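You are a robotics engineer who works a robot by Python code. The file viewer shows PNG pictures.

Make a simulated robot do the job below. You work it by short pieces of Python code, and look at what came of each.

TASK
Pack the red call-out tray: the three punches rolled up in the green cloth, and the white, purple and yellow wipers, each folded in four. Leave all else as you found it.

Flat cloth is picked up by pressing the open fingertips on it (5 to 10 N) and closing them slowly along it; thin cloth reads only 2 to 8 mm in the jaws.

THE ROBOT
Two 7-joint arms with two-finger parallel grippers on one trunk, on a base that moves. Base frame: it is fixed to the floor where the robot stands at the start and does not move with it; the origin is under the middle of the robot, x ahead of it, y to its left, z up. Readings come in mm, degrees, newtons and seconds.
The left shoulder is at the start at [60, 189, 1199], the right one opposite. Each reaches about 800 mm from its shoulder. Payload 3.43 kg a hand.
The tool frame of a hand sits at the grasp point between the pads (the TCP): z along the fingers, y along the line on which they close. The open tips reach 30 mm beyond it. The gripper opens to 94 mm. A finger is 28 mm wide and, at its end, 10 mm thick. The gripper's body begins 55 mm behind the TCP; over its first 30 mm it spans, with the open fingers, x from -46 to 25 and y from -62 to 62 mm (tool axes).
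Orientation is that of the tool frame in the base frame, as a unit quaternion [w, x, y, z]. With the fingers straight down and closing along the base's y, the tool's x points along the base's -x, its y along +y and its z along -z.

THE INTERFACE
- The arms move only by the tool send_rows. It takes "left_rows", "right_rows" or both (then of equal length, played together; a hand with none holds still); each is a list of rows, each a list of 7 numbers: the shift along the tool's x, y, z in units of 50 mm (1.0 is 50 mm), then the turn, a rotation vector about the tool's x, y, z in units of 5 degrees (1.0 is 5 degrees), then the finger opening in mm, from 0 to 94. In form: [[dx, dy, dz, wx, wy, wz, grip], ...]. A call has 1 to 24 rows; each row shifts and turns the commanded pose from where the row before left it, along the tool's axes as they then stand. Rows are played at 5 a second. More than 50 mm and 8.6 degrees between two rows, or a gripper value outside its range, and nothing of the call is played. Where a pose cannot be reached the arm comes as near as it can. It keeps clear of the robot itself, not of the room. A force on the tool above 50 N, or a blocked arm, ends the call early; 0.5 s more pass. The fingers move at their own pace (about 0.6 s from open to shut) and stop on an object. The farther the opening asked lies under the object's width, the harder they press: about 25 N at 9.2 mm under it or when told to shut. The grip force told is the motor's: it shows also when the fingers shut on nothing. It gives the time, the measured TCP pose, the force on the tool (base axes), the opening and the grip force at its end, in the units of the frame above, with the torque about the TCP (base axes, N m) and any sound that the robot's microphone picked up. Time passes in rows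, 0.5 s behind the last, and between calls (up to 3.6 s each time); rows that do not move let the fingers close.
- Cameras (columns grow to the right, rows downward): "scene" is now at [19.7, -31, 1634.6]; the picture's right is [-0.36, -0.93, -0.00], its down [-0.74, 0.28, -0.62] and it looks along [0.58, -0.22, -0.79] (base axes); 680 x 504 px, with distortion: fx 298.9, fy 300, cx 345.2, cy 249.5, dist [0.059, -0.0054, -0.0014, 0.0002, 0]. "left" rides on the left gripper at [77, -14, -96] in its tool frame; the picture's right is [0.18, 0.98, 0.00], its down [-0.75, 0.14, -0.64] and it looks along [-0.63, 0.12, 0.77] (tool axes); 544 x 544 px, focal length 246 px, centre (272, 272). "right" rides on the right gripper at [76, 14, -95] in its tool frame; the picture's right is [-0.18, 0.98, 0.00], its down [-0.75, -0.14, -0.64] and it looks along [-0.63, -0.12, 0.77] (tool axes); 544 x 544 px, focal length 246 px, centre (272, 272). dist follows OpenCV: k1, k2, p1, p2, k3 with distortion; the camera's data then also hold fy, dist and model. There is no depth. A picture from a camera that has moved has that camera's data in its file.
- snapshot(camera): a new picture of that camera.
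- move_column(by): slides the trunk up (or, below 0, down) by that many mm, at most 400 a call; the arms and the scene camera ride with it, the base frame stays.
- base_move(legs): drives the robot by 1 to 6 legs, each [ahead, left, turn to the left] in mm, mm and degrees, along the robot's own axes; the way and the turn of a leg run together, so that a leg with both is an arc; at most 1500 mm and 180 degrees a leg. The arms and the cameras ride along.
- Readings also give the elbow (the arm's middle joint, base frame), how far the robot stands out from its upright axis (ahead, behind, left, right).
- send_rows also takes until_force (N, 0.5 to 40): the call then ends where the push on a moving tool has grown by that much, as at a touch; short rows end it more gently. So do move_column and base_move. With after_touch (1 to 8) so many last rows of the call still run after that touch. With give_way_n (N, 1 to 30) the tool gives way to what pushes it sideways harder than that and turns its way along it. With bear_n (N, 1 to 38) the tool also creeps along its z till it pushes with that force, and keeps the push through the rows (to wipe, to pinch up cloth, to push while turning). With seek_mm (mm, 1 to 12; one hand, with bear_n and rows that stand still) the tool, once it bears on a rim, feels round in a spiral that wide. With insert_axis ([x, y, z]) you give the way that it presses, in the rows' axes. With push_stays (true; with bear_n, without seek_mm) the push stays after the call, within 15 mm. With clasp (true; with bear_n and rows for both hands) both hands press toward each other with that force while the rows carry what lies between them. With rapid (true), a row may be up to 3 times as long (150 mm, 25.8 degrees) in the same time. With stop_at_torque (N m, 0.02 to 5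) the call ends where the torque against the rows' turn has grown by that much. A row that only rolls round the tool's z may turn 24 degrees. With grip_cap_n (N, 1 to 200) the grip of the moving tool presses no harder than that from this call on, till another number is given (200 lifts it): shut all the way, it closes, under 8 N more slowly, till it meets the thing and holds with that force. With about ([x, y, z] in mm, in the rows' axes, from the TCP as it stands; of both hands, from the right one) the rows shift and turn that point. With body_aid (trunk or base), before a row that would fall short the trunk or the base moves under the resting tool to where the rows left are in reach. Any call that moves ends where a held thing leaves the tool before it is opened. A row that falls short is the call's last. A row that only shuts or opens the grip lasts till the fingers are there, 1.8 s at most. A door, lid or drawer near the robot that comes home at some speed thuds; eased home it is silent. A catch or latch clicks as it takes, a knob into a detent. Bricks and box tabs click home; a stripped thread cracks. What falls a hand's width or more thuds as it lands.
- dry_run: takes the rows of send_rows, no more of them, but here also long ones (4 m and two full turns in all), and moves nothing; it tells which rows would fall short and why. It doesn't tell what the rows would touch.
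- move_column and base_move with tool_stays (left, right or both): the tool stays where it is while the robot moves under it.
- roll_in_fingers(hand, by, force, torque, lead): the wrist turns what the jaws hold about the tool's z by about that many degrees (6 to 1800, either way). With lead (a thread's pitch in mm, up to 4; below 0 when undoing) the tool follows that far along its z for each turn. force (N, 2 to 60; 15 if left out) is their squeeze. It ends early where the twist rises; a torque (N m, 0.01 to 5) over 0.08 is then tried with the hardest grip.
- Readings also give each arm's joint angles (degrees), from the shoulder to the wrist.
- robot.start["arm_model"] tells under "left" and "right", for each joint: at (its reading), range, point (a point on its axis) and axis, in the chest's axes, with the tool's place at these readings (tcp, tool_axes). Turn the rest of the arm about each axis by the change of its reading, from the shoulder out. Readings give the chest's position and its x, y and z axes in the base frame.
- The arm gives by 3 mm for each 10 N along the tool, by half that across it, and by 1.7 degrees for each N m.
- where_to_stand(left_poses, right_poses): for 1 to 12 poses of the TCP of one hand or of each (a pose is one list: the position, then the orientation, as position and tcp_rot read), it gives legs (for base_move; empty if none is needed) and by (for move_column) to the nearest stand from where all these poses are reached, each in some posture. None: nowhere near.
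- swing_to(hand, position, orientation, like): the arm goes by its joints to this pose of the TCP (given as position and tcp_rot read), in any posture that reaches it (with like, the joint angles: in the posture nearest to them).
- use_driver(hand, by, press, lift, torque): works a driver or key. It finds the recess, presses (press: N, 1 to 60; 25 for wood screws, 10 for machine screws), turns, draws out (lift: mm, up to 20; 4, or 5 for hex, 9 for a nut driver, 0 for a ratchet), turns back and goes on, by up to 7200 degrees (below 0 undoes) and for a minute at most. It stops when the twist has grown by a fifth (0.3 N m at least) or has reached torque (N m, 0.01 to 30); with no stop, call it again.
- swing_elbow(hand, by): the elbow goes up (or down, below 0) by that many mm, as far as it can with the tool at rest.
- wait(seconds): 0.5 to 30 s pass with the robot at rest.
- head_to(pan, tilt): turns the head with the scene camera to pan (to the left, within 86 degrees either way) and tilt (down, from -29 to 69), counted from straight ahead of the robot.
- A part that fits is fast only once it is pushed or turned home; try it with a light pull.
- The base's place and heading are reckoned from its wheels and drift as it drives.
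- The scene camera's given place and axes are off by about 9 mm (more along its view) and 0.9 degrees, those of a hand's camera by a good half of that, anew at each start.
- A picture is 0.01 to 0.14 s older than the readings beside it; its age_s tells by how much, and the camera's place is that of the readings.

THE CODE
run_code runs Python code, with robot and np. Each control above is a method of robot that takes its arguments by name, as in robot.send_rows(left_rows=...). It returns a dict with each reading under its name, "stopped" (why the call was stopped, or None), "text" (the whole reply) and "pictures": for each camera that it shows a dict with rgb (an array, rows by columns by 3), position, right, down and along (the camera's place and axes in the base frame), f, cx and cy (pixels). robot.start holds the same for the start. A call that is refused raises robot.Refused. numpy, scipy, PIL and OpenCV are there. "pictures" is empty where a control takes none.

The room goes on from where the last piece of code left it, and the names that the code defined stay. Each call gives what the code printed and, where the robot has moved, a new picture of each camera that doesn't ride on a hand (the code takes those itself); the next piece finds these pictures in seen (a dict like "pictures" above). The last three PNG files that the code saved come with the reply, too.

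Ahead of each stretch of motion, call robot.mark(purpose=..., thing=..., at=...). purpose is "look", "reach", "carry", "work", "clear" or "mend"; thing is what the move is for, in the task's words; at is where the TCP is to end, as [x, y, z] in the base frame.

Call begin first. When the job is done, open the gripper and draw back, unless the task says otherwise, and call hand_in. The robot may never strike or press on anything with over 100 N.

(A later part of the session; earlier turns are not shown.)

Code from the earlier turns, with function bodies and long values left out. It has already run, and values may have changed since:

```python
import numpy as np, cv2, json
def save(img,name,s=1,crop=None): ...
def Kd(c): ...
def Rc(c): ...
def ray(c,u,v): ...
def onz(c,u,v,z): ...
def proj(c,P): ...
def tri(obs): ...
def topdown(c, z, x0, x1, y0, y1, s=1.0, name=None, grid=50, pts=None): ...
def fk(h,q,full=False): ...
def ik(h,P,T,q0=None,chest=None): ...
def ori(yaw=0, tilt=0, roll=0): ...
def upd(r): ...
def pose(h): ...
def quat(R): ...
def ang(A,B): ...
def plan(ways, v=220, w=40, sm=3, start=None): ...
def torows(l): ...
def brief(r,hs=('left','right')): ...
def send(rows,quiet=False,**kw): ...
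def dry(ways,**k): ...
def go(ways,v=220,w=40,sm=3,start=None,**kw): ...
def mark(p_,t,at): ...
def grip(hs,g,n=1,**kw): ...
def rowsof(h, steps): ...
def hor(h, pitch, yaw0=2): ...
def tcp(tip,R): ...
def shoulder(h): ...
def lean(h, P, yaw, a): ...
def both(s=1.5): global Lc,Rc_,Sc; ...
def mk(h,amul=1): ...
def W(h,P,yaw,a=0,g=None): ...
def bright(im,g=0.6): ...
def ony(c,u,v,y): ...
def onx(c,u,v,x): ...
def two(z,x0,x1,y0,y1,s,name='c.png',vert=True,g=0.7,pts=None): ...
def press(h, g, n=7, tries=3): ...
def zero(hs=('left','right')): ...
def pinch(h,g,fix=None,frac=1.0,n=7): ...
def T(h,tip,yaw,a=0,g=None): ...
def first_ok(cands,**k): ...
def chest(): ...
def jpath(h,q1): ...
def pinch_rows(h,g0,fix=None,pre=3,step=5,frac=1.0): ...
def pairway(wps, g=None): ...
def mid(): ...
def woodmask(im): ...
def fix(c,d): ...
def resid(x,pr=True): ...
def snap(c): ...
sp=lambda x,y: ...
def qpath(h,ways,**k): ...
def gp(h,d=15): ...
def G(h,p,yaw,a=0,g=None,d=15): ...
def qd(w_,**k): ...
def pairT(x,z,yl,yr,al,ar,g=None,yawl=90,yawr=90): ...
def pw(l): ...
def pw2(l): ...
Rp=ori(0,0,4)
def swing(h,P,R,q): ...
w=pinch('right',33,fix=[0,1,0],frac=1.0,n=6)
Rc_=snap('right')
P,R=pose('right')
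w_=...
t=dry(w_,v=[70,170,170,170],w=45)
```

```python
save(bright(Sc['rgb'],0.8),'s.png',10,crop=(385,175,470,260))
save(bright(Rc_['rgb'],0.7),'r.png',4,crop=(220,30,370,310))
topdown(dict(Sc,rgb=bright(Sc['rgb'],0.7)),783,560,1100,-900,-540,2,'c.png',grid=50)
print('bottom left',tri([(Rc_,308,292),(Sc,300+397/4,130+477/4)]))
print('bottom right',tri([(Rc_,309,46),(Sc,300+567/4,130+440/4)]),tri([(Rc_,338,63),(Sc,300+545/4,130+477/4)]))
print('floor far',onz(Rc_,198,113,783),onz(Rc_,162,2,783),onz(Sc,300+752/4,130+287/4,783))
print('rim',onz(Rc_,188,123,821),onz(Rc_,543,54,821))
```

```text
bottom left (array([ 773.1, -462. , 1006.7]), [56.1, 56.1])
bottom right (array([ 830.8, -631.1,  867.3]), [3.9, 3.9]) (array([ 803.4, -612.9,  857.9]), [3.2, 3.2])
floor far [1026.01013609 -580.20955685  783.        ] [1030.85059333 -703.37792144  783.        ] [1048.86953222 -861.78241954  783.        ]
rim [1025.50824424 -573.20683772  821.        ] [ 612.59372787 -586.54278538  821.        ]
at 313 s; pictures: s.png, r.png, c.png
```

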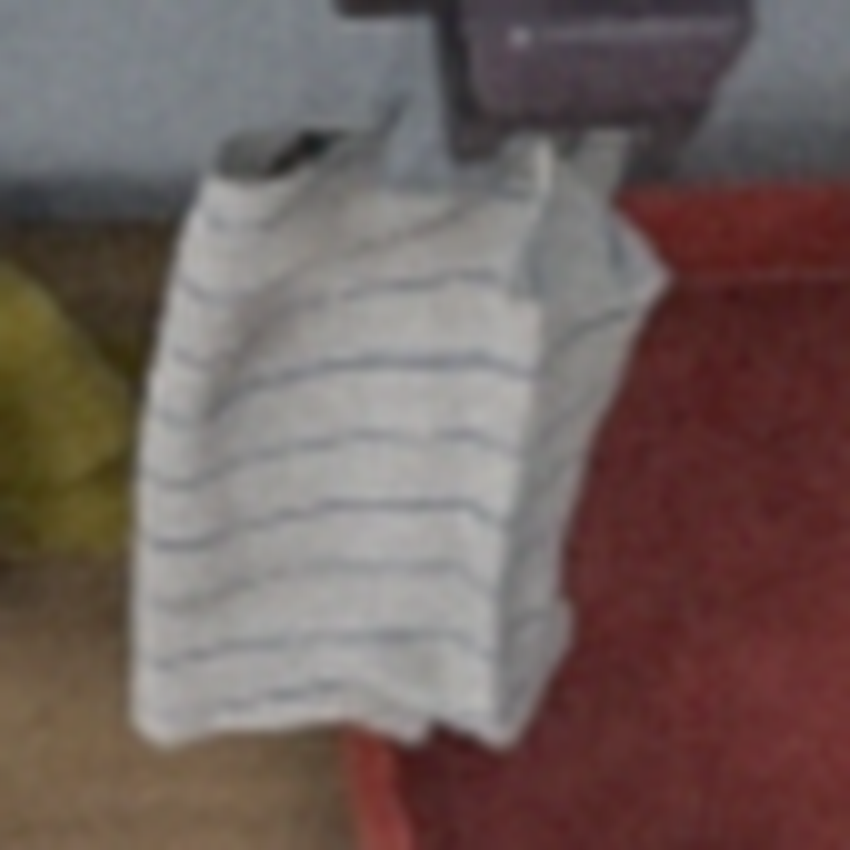

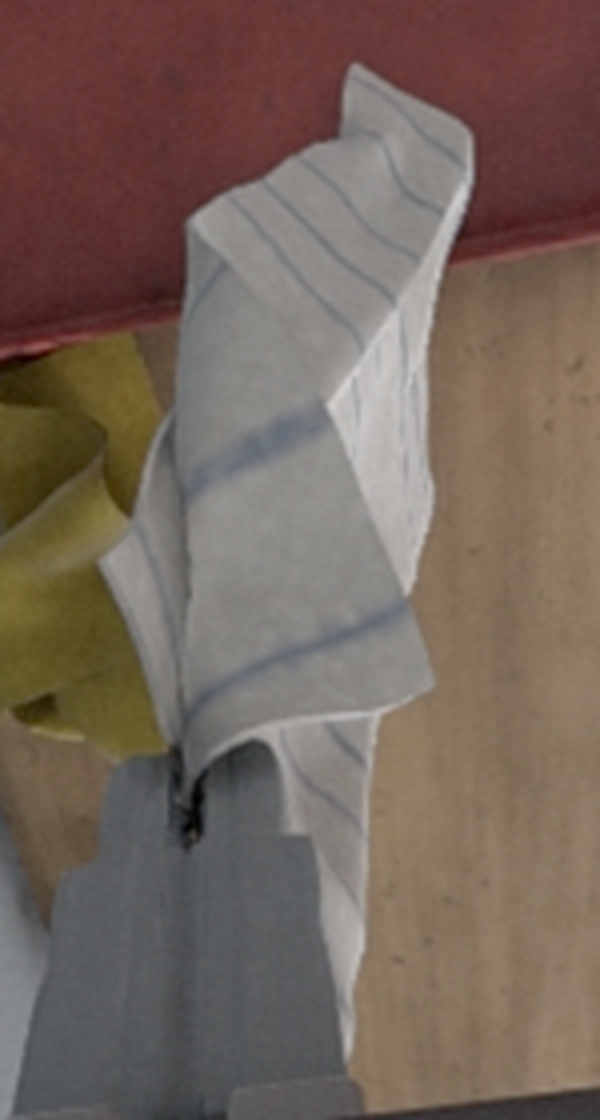

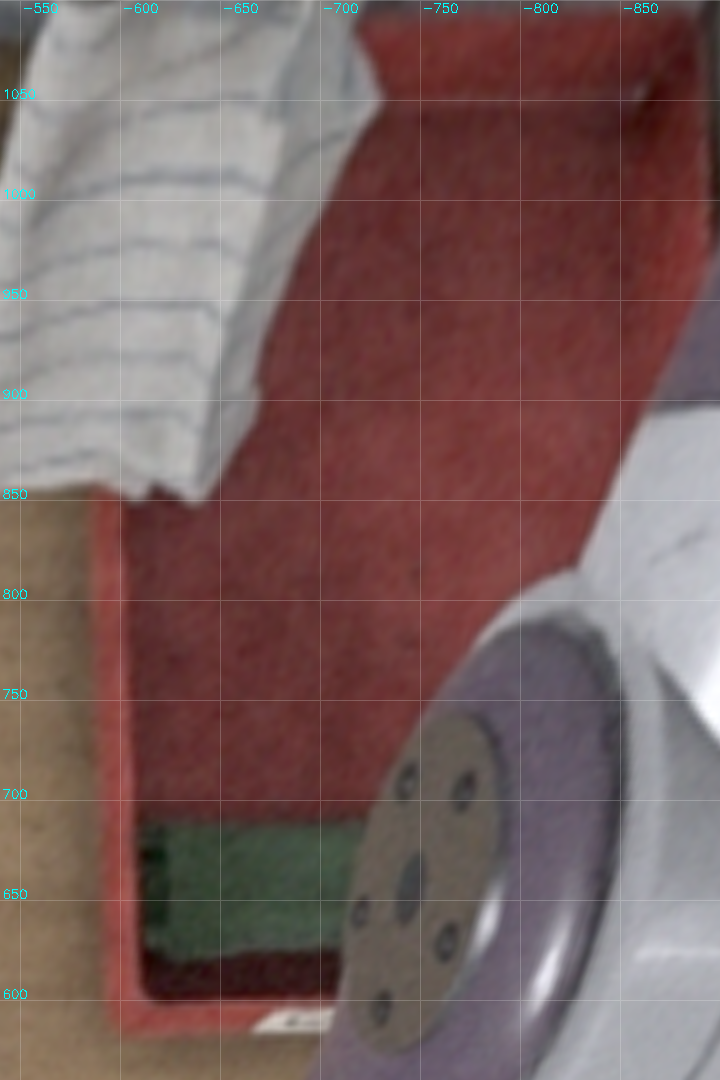

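```python
w_={'right':[T('right',[880,-635,1075],92,20),T('right',[885,-645,1025],92,20),T('right',[905,-648,995],92,21),T('right',[1025,-655,892],92,33)]}
t=dry(w_,v=130)
w2={'right':w_['right']+[T('right',[985,-660,880],92,28),T('right',[940,-662,840],92,24),T('right',[910,-662,800],92,20)]};t2=dry(w2,v=130)
if 'short' not in t+t2:
    mark('work','white wiper',w_['right'][-1][0]);r=go(w_,v=130)
    both(2);save(bright(Sc['rgb'],0.8),'s.png',7,crop=(390,165,530,290))
```

```text
16 rows: every row is in reach
21 rows: every row is in reach
  right [1009.6, -651.8, 918.4] F [-1.2, 0.2, 0.1] w 3.7 g 3.4 q [10, 76, 0, 55, 0, 16, -103]
  t 316.7 stopped: None chest z 1200.1 ["right joints allow a turn about the tool's z of: [270.0, -70.0]"]
  n 16 err {'right': ([0.6, 0.1, 1.2], np.float64(0.5))}
at 317 s; pictures: scene, l.png, r.png, s.png
```

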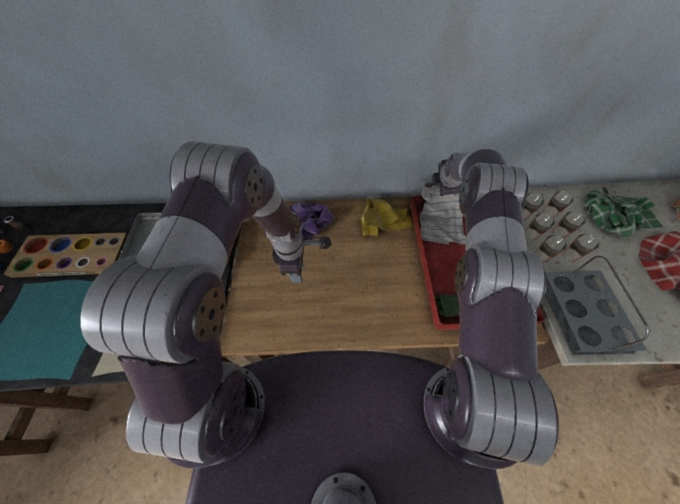

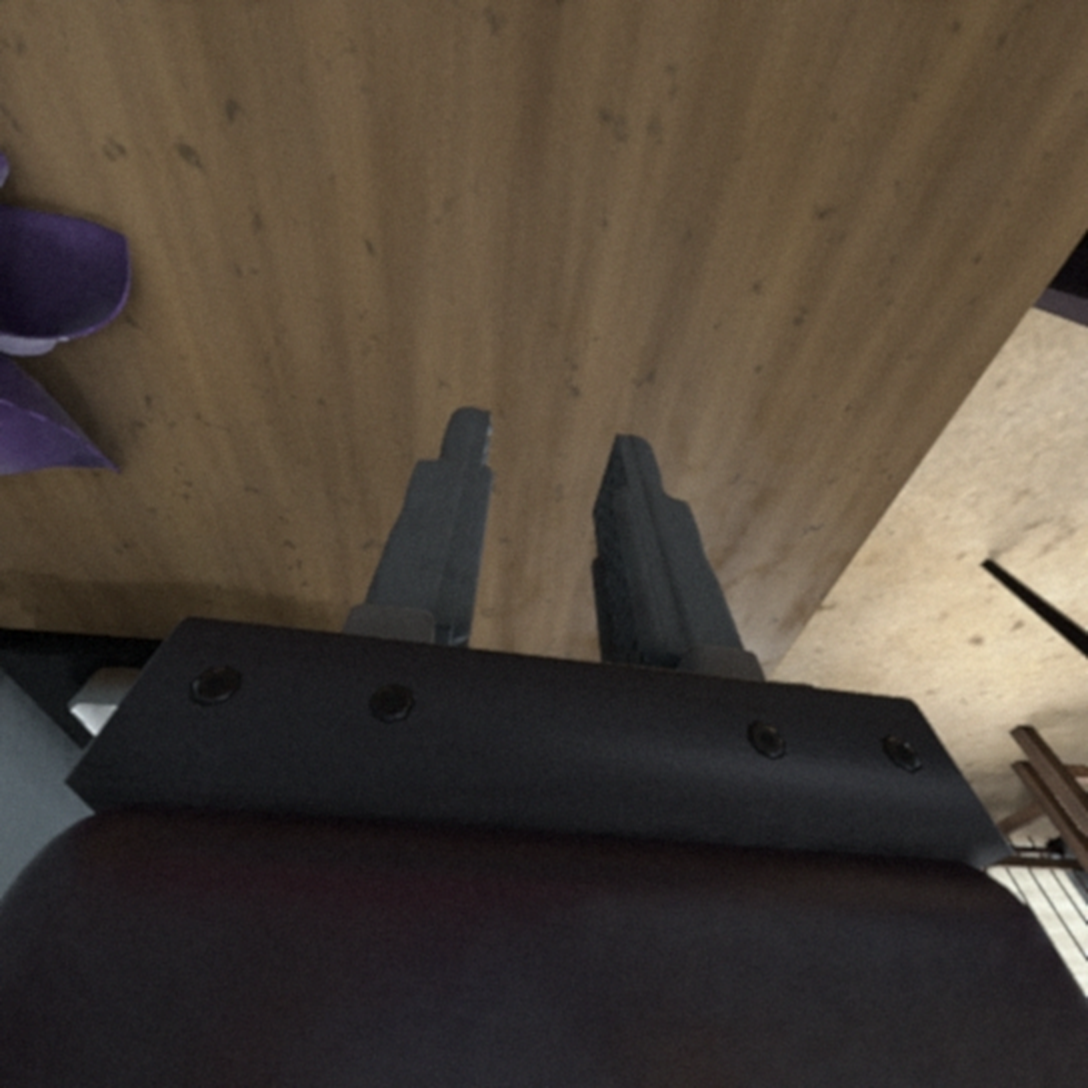

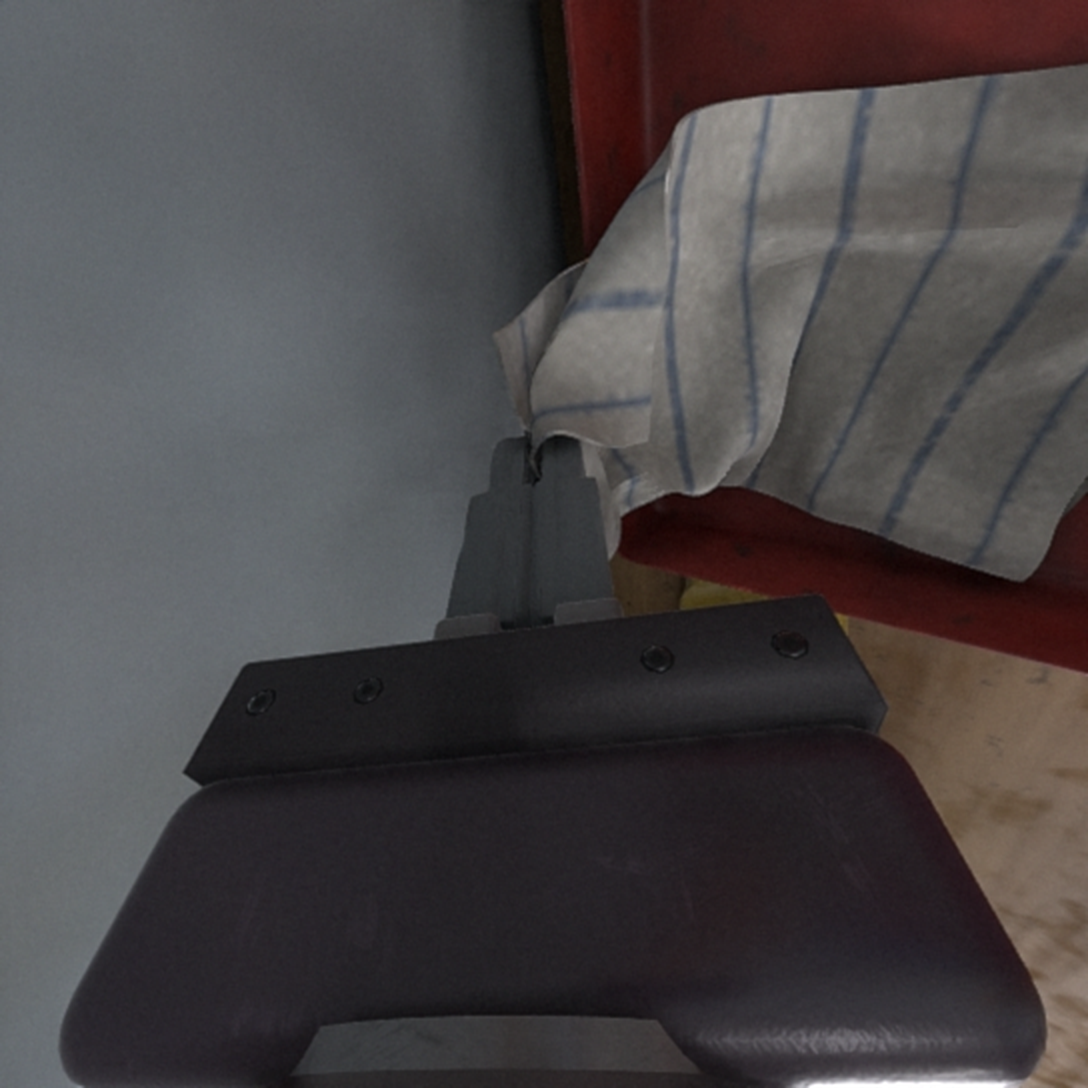

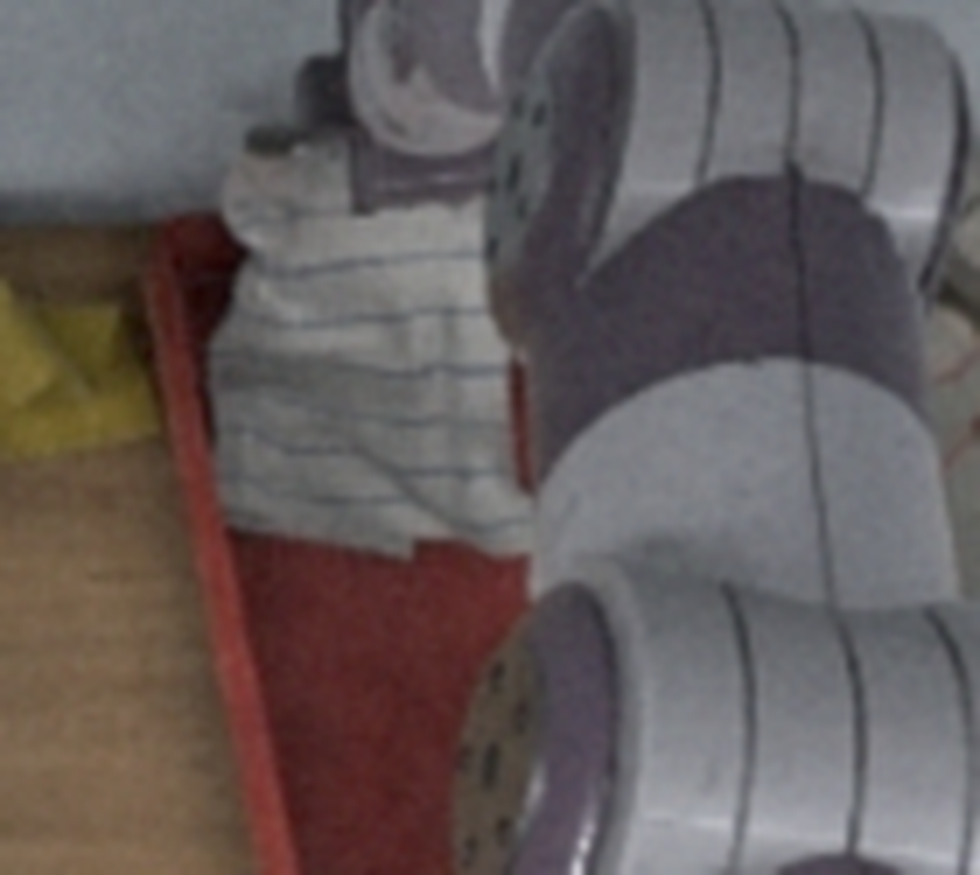

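```python
topdown(dict(Sc,rgb=bright(Sc['rgb'],0.7)),786,820,1060,-800,-560,3.5,'c.png',grid=20)
topdown(dict(Rc_,rgb=bright(Rc_['rgb'],0.7)),786,820,1060,-800,-560,3.5,'d.png',grid=20)
```

```text
at 317 s; pictures: c.png, d.png
```

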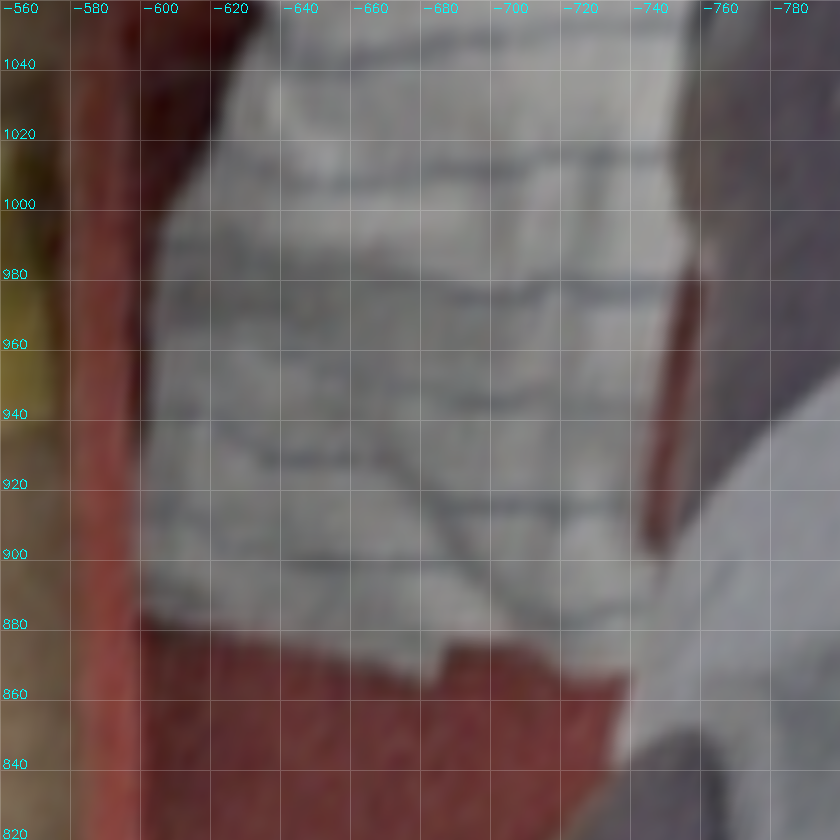

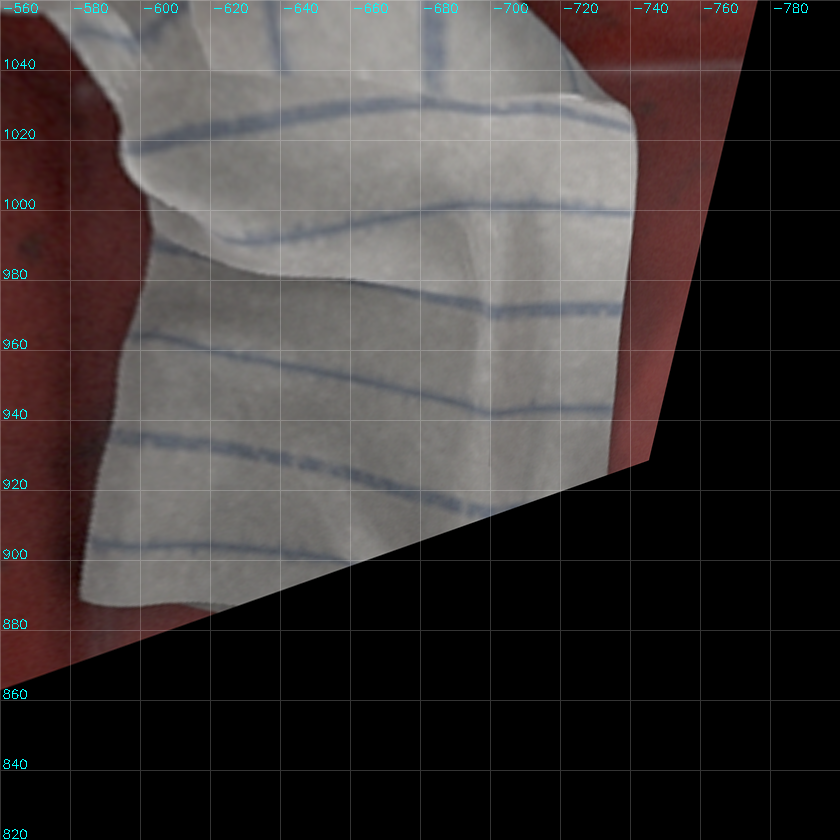

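```python
Rw=[T('right',[965,-650,990],92,25),T('right',[915,-625,1085],100,20),T('right',[800,-420,1085],145,14),T('right',[750,-265,1045],168,10),T('right',[745,-280,1003],168,8),T('right',[725,-475,825],165,0)]
Lw=[W('left',[730,-170,900],90,0),W('left',[750,-120,905],90,0),W('left',[770,-70,905],90,0,10),W('left',[770,-70,905],90,0,0),W('left',[770,-70,905],90,0),W('left',[770,-70,905],90,0)]
w_={'left':Lw,'right':Rw};v=[170,170,200,180,90,140]
t=dry(w_,v=v)
if 'short' not in t:
    mark('mend','white wiper',Rw[-1][0]);r=go(w_,v=v)
    both(2);save(bright(Sc['rgb'],0.8),'s.png',7,crop=(270,200,410,310))
```

```text
31 rows: every row is in reach
  left [769.9, -69.7, 905.1] F [3.6, -2.0, 2.9] w 0.0 g 19.8 q [11, 36, 39, 78, -1, 27, 79]
  right [725.5, -474.2, 855.3] F [0.2, -0.5, 1.1] w 3.5 g 3.3 q [-8, 48, 24, 97, 1, 10, -158]
  t 324.9 stopped: None chest z 1200.0 ["left joints allow a turn about the tool's z of: [250.0, -90.0]", "right joints allow a turn about the tool's z of: [330.0, -10.0]"]
  n 31 err {'left': ([-0.1, 0.3, 0.1], np.float64(0.5)), 'right': ([0.5, 0.8, 0.3], np.float64(0.3))}
at 325 s; pictures: scene, l.png, r.png, s.png
```

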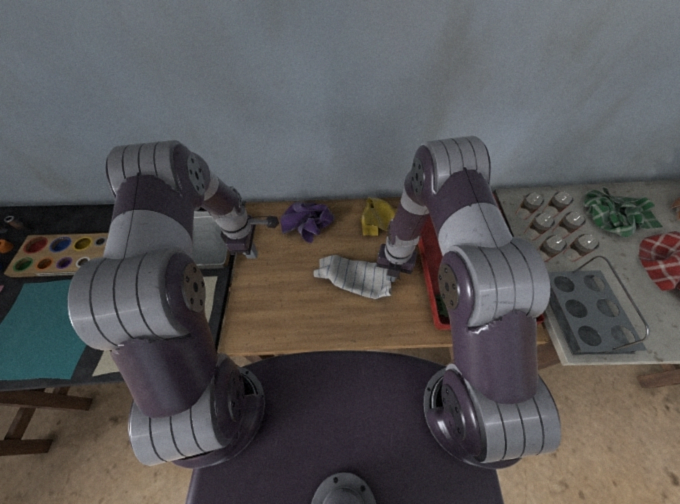

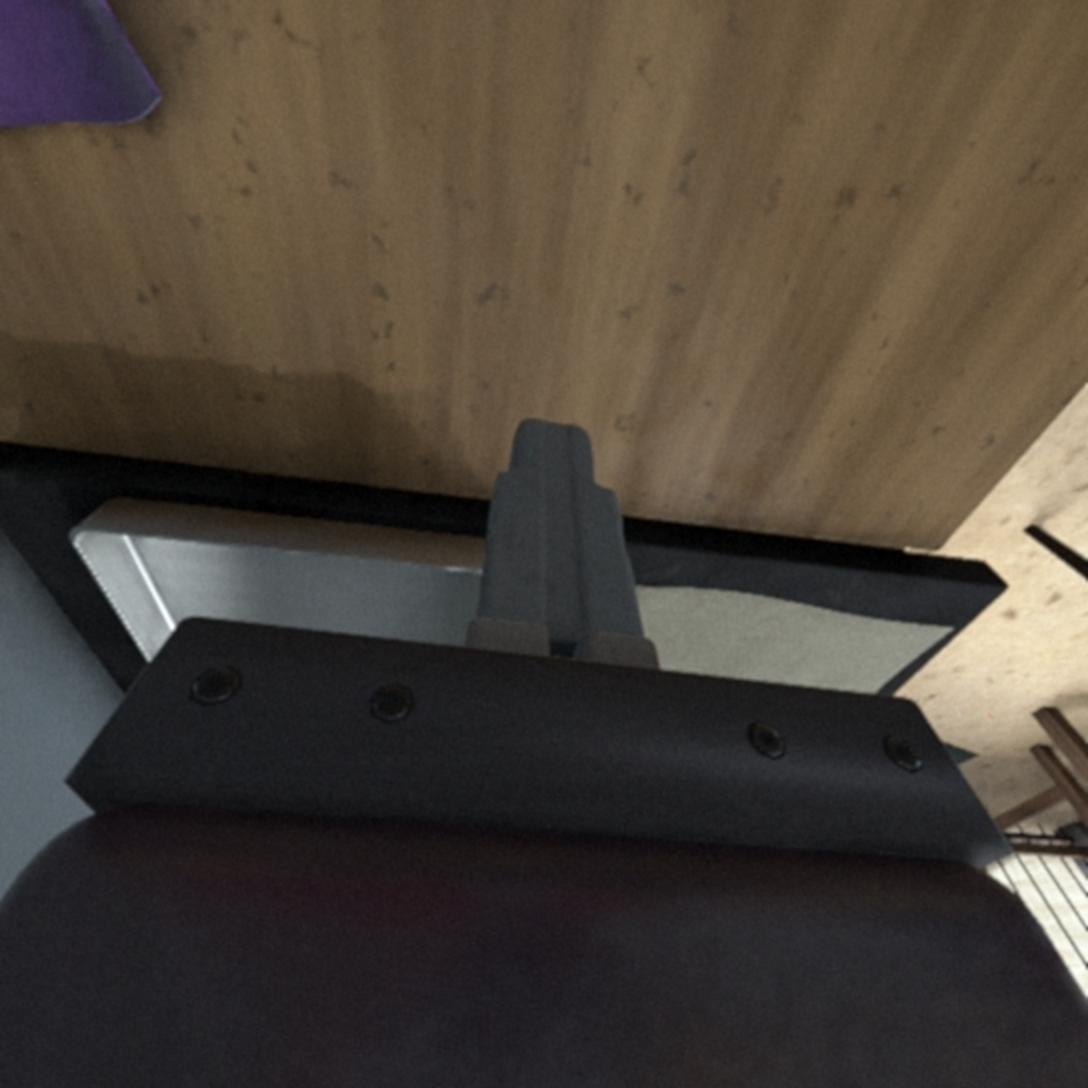

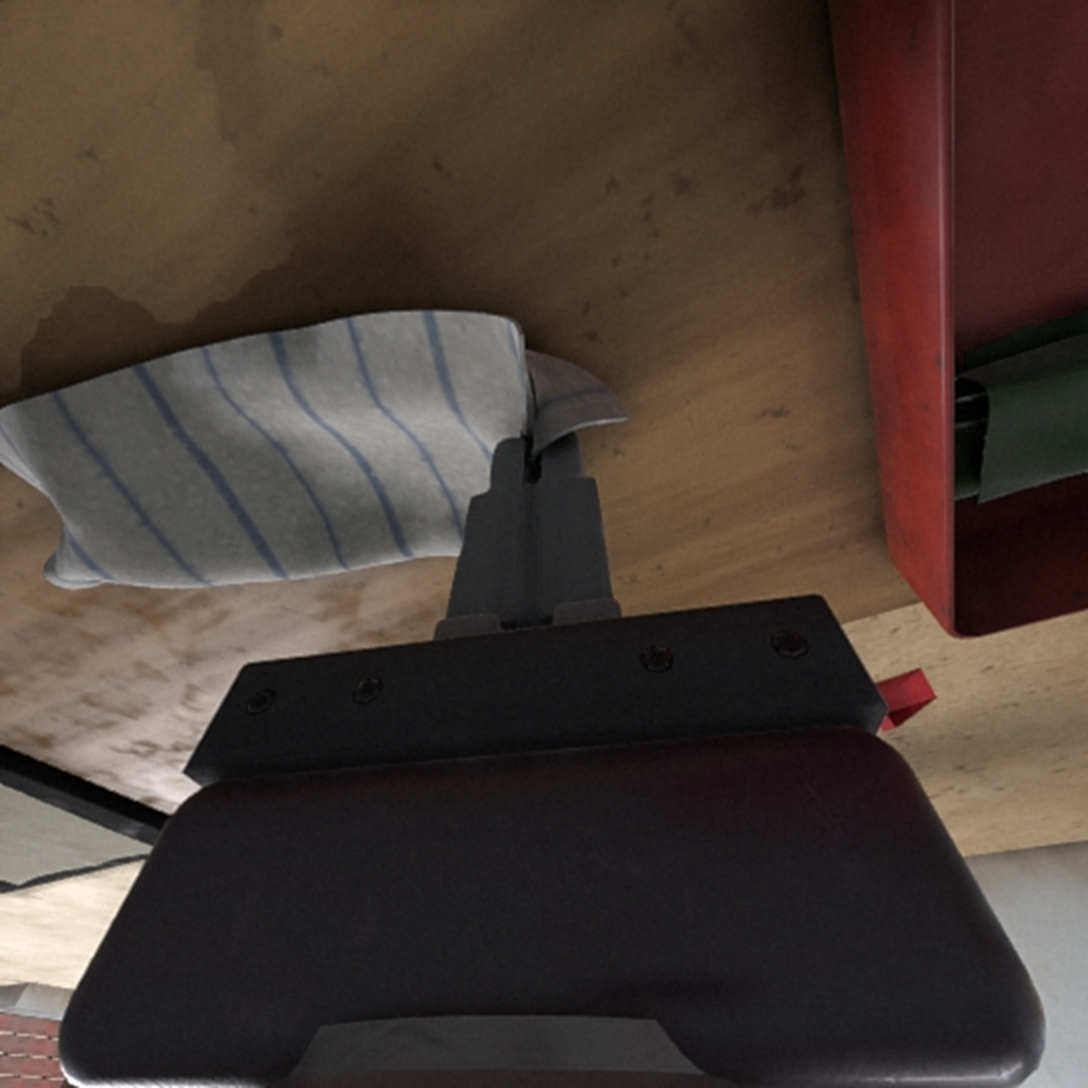

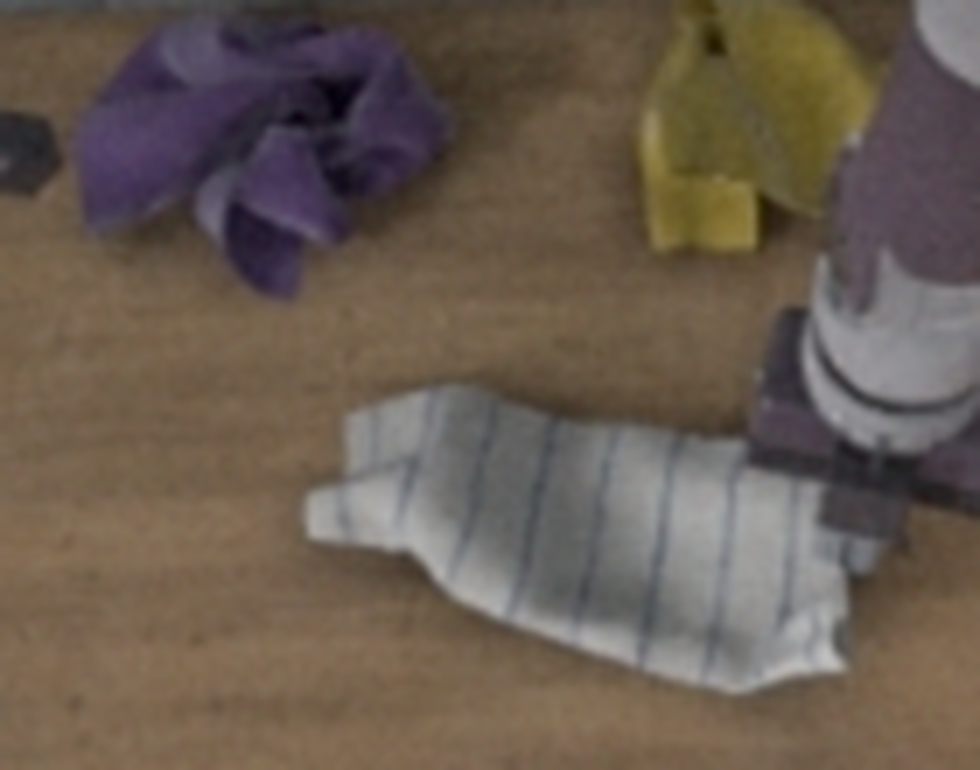

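```python
ims=[snap('scene')['rgb'].astype(float) for i in range(6)]
Sm=dict(Sc,rgb=np.mean(ims,0).astype(np.uint8))
topdown(dict(Sm,rgb=bright(Sm['rgb'],0.8)),785,640,880,-520,-200,3.2,'c.png',grid=20)
save(bright(Rc_['rgb'],0.6),'r.png',3.3,crop=(0,130,330,320))
```

```text
at 325 s; pictures: c.png, r.png
```

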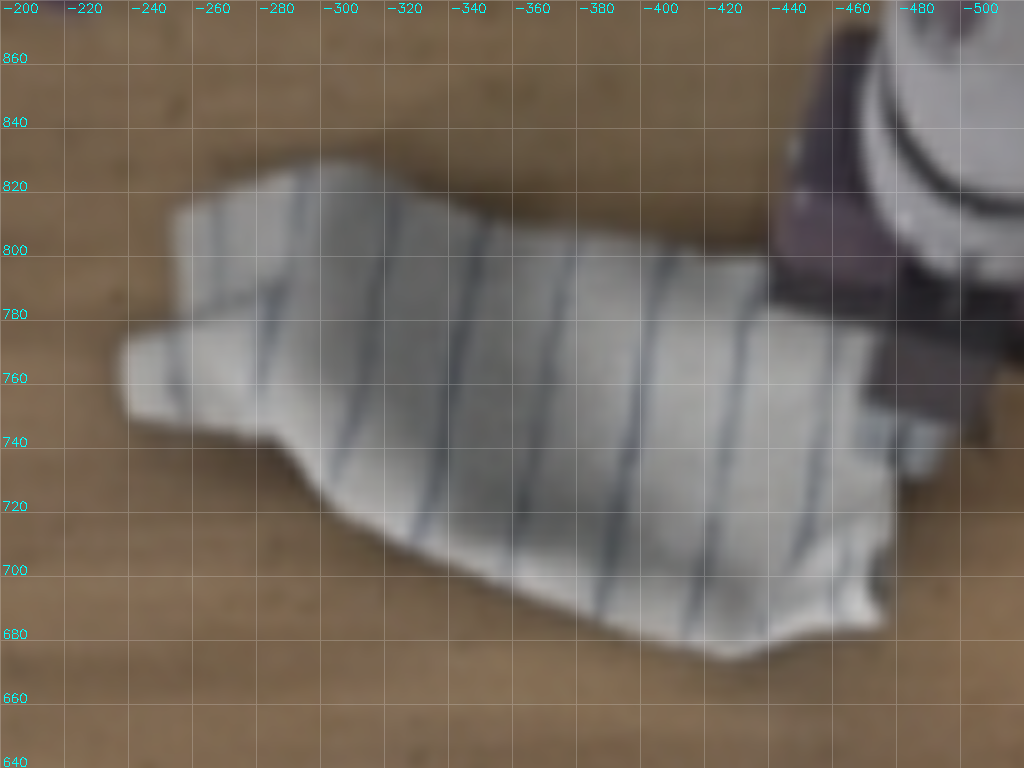

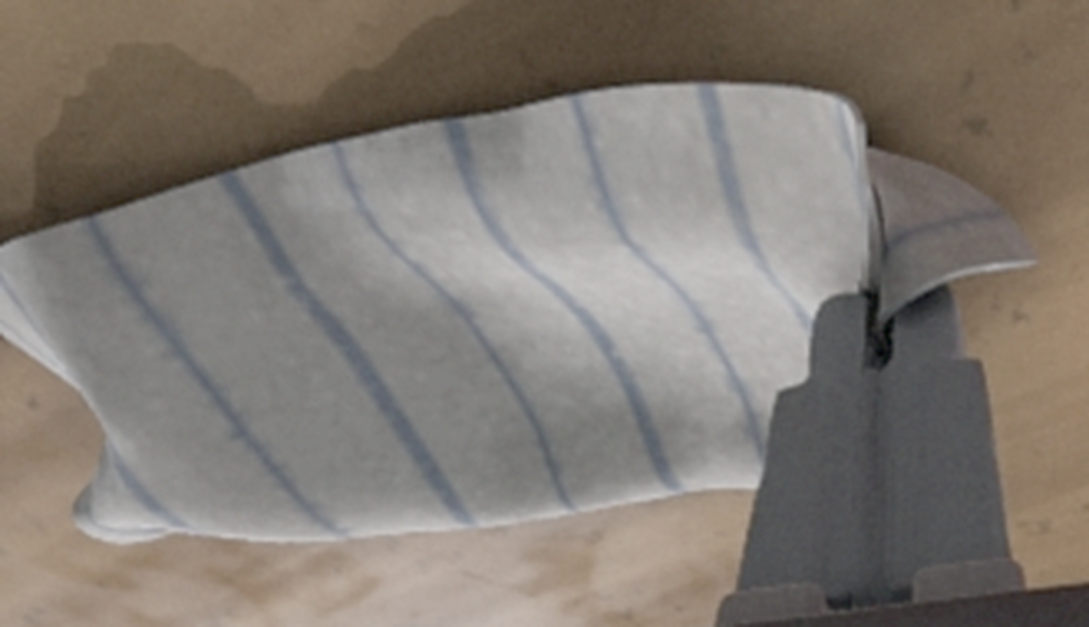

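```python
w_={'left':[W('left',[790,-215,885],0,0,34)]}
t=dry(w_,w=42)
if 'short' not in t:
    mark('mend','white wiper',[800,-255,812]);r=go(w_,w=42)
    both(2)
```

```text
13 rows: every row is in reach
  left [790.3, -215.8, 885.4] F [1.5, -0.8, 1.6] w 34.3 g 0.1 q [-8, 42, 37, 72, 1, 28, 8]
  t 327.9 stopped: None chest z 1199.9 ["left joints allow a turn about the tool's z of: [180.0, -160.0]"]
  n 13 err {'left': ([0.3, -0.8, 0.4], np.float64(0.4))}
at 328 s; pictures: scene, l.png, r.png
```

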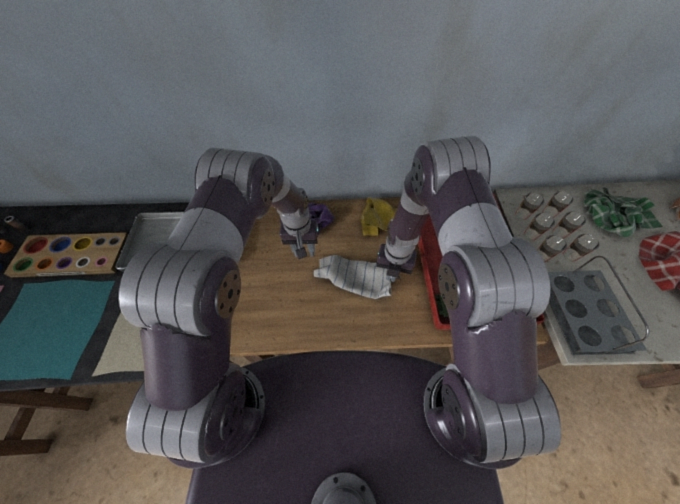

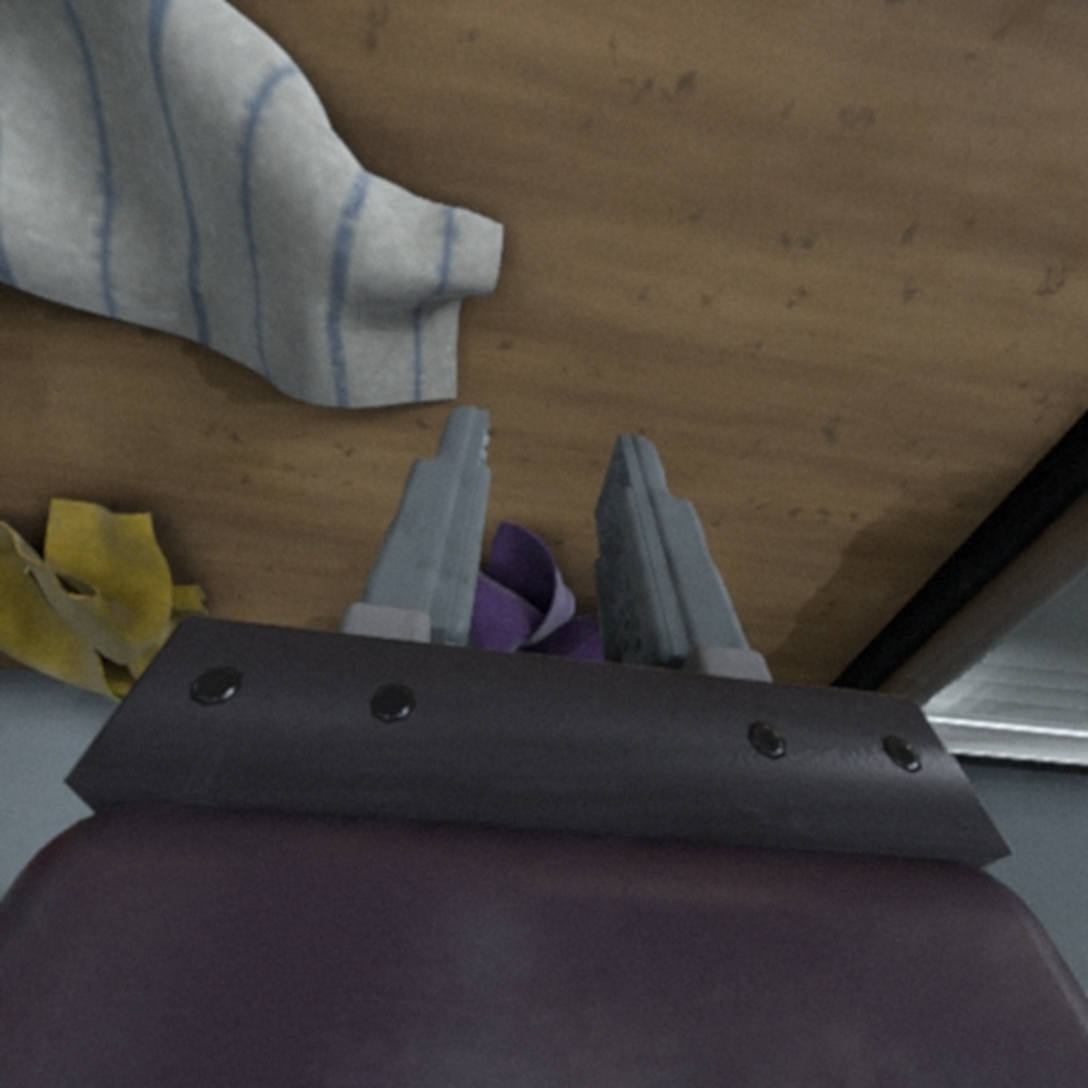

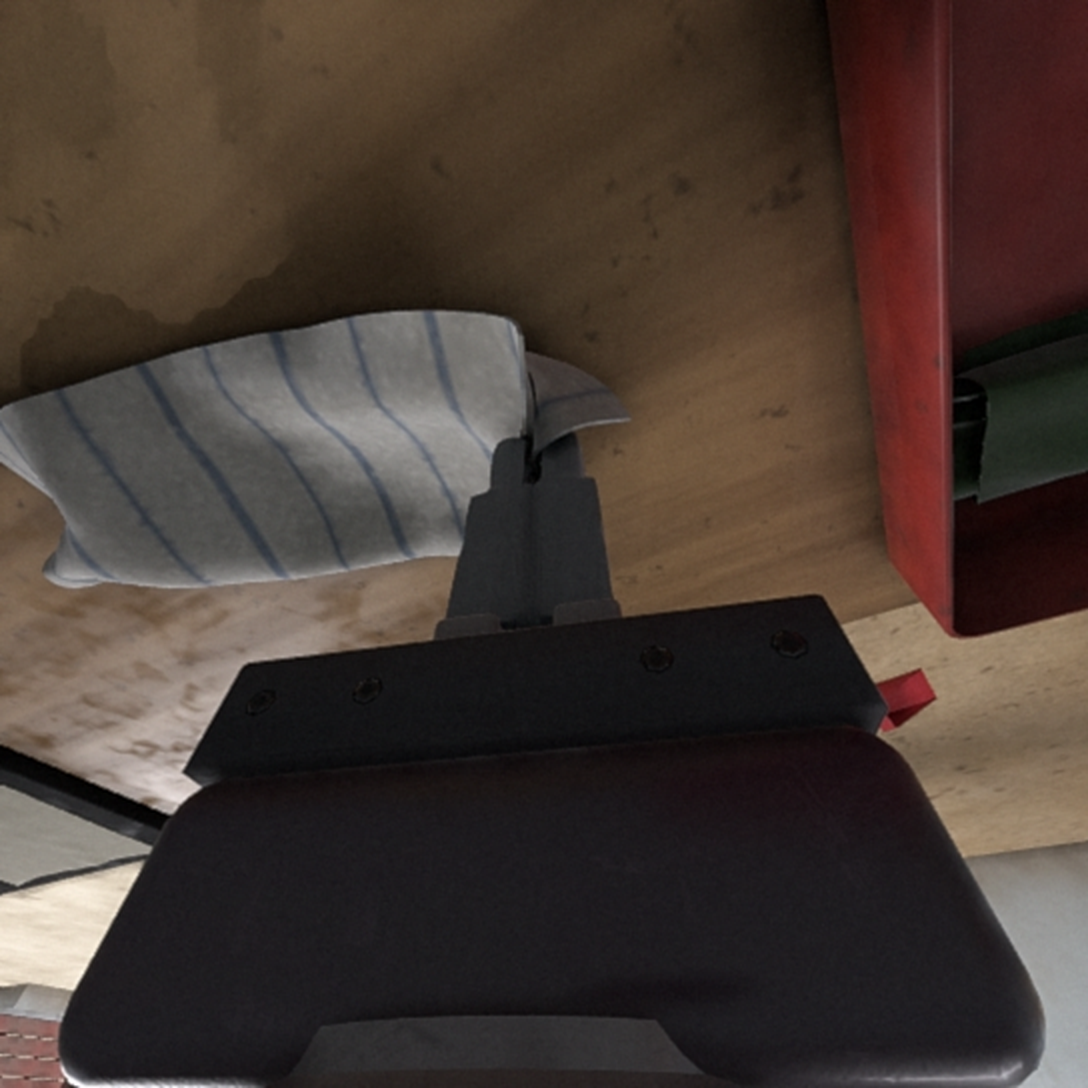

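```python
print(tri([(Lc,228.5,199.5),(Sc,319.3,259.3)]))
print(tri([(Lc,251,112),(Sc,270+305/7,200+538/7)]))
print(onz(Lc,228.5,199.5,781),onz(Lc,229,152,781),onz(Lc,170,203,781),onz(Sc,319.3,259.3,781))
topdown(dict(Lc,rgb=bright(Lc['rgb'],0.7)),781,700,860,-360,-200,5,'c.png',grid=20)
```

```text
(array([ 812.3, -253.7,  777.1]), [3.9, 3.9])
(array([ 738.7, -241.1,  802.8]), [1.6, 1.6])
[ 806.59764997 -251.34154064  781.        ] [ 769.1136462  -253.71817558  781.        ] [ 819.20942577 -300.41860752  781.        ] [ 814.05177077 -255.67673738  781.        ]
at 328 s; pictures: c.png
```

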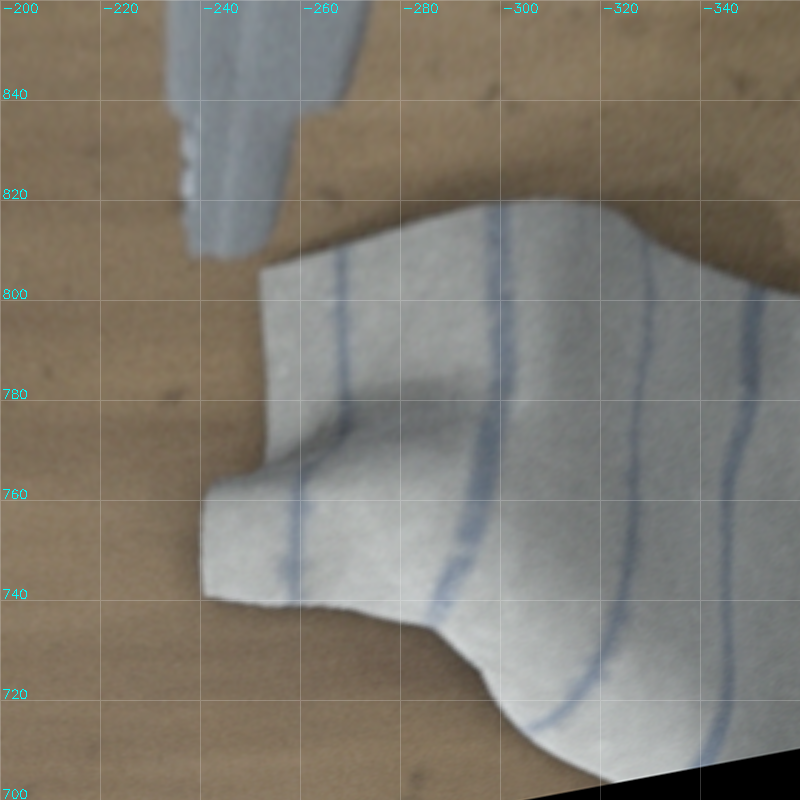

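```python
Rp=ori(0,0,-2)
r=go({'left':[(tcp([795,-259,812],Rp),Rp,28),(tcp([795,-262.5,784],Rp),Rp,28)]},v=[130,70],sm=2)
zero(['left'])
w=pinch('left',28,fix=[0,-1,0],frac=1.0,n=6);print(w)
Lc=snap('left');save(bright(Lc['rgb'],0.7),'l.png',4,crop=(150,100,400,330))
```

```text
left [795.0, -260.8, 814.2] F [1.8, -0.9, 1.7] w 28.4 g 0.1 q [-14, 56, 36, 62, 4, 26, 11]
  t 329.5 stopped: None chest z 1200.0 ["left joints allow a turn about the tool's z of: [180.0, -160.0]"]
  n 6 err {'left': ([0.0, 0.7, 0.2], np.float64(0.4))}
  left [794.6, -261.8, 808.4] F [1.4, -0.1, 6.4] w 28.2 g 0.0 q [-14, 58, 35, 61, 4, 25, 11]
  t 332.3 stopped: None chest z 1200.0 ["left joints allow a turn about the tool's z of: [180.0, -160.0]"]
  left [795.4, -273.1, 808.8] F [1.7, 0.5, 6.6] w 2.6 g 25.2 q [-15, 58, 35, 60, 4, 26, 12]
  t 333.7 stopped: None chest z 1200.0 ["left joints allow a turn about the tool's z of: [180.0, -160.0]"]
2.6
at 334 s; pictures: scene, l.png
```

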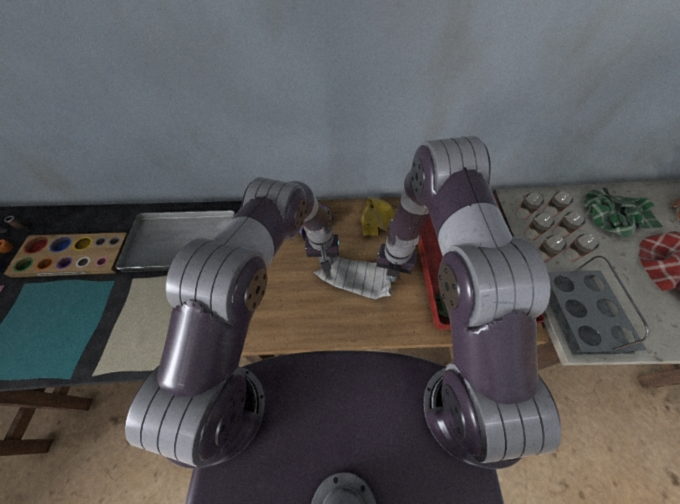

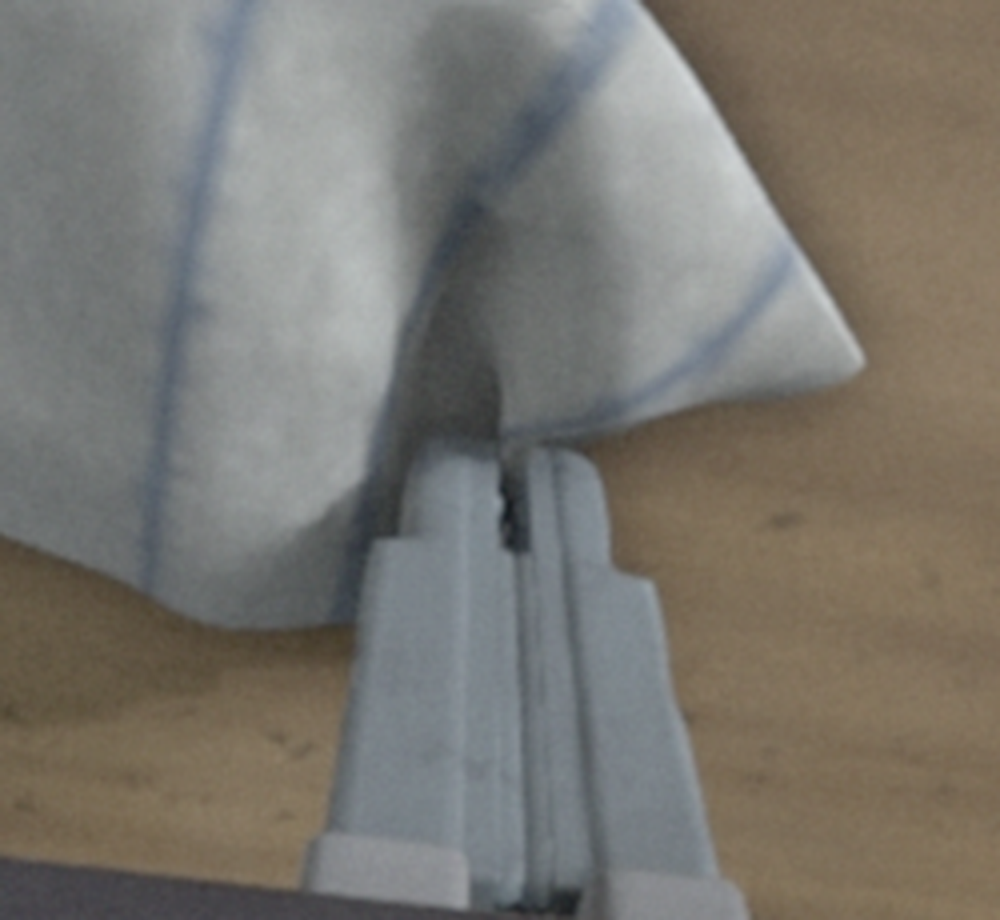

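```python
PL,RL=pose('left');PR,RR=pose('right')
Lw=[(PL+[0,0,10],RL,0),W('left',[790,-275,870],5,0),W('left',[770,-290,1030],30,12),W('left',[770,-275,1190],55,25)]
Rw=[(PR+[0,0,3],RR,36),W('right',[720,-490,915],150,0,36),W('right',[705,-495,950],88,0,36),W('right',[695,-490,965],25,0,36)]
w_={'left':Lw,'right':Rw};v=[40,120,170,170]
t=dry(w_,v=v,w=42)
if 'short' not in t:
    mark('mend','white wiper',Lw[-1][0]);r=go(w_,v=v,w=42)
    both(2);save(bright(Sc['rgb'],0.8),'s.png',5,crop=(250,130,430,310))
```

```text
21 rows: every row is in reach
  left [768.4, -275.9, 1189.2] F [3.0, -1.9, 2.4] w 2.6 g 24.6 q [-17, -4, 29, 97, 0, 33, 73]
  right [695.6, -490.3, 964.7] F [-1.1, 0.0, -1.7] w 34.5 g 0.0 q [-7, 27, 23, 112, 0, 19, -19]
  t 338.3 stopped: None chest z 1200.1 ["left joints allow a turn about the tool's z of: [240.0, -100.0]", "right joints allow a turn about the tool's z of: [190.0, -150.0]"]
  n 21 err {'left': ([-1.6, -0.9, -0.8], np.float64(0.3)), 'right': ([0.6, -0.3, -0.3], np.float64(0.4))}
at 340 s; pictures: scene, l.png, r.png, s.png
```

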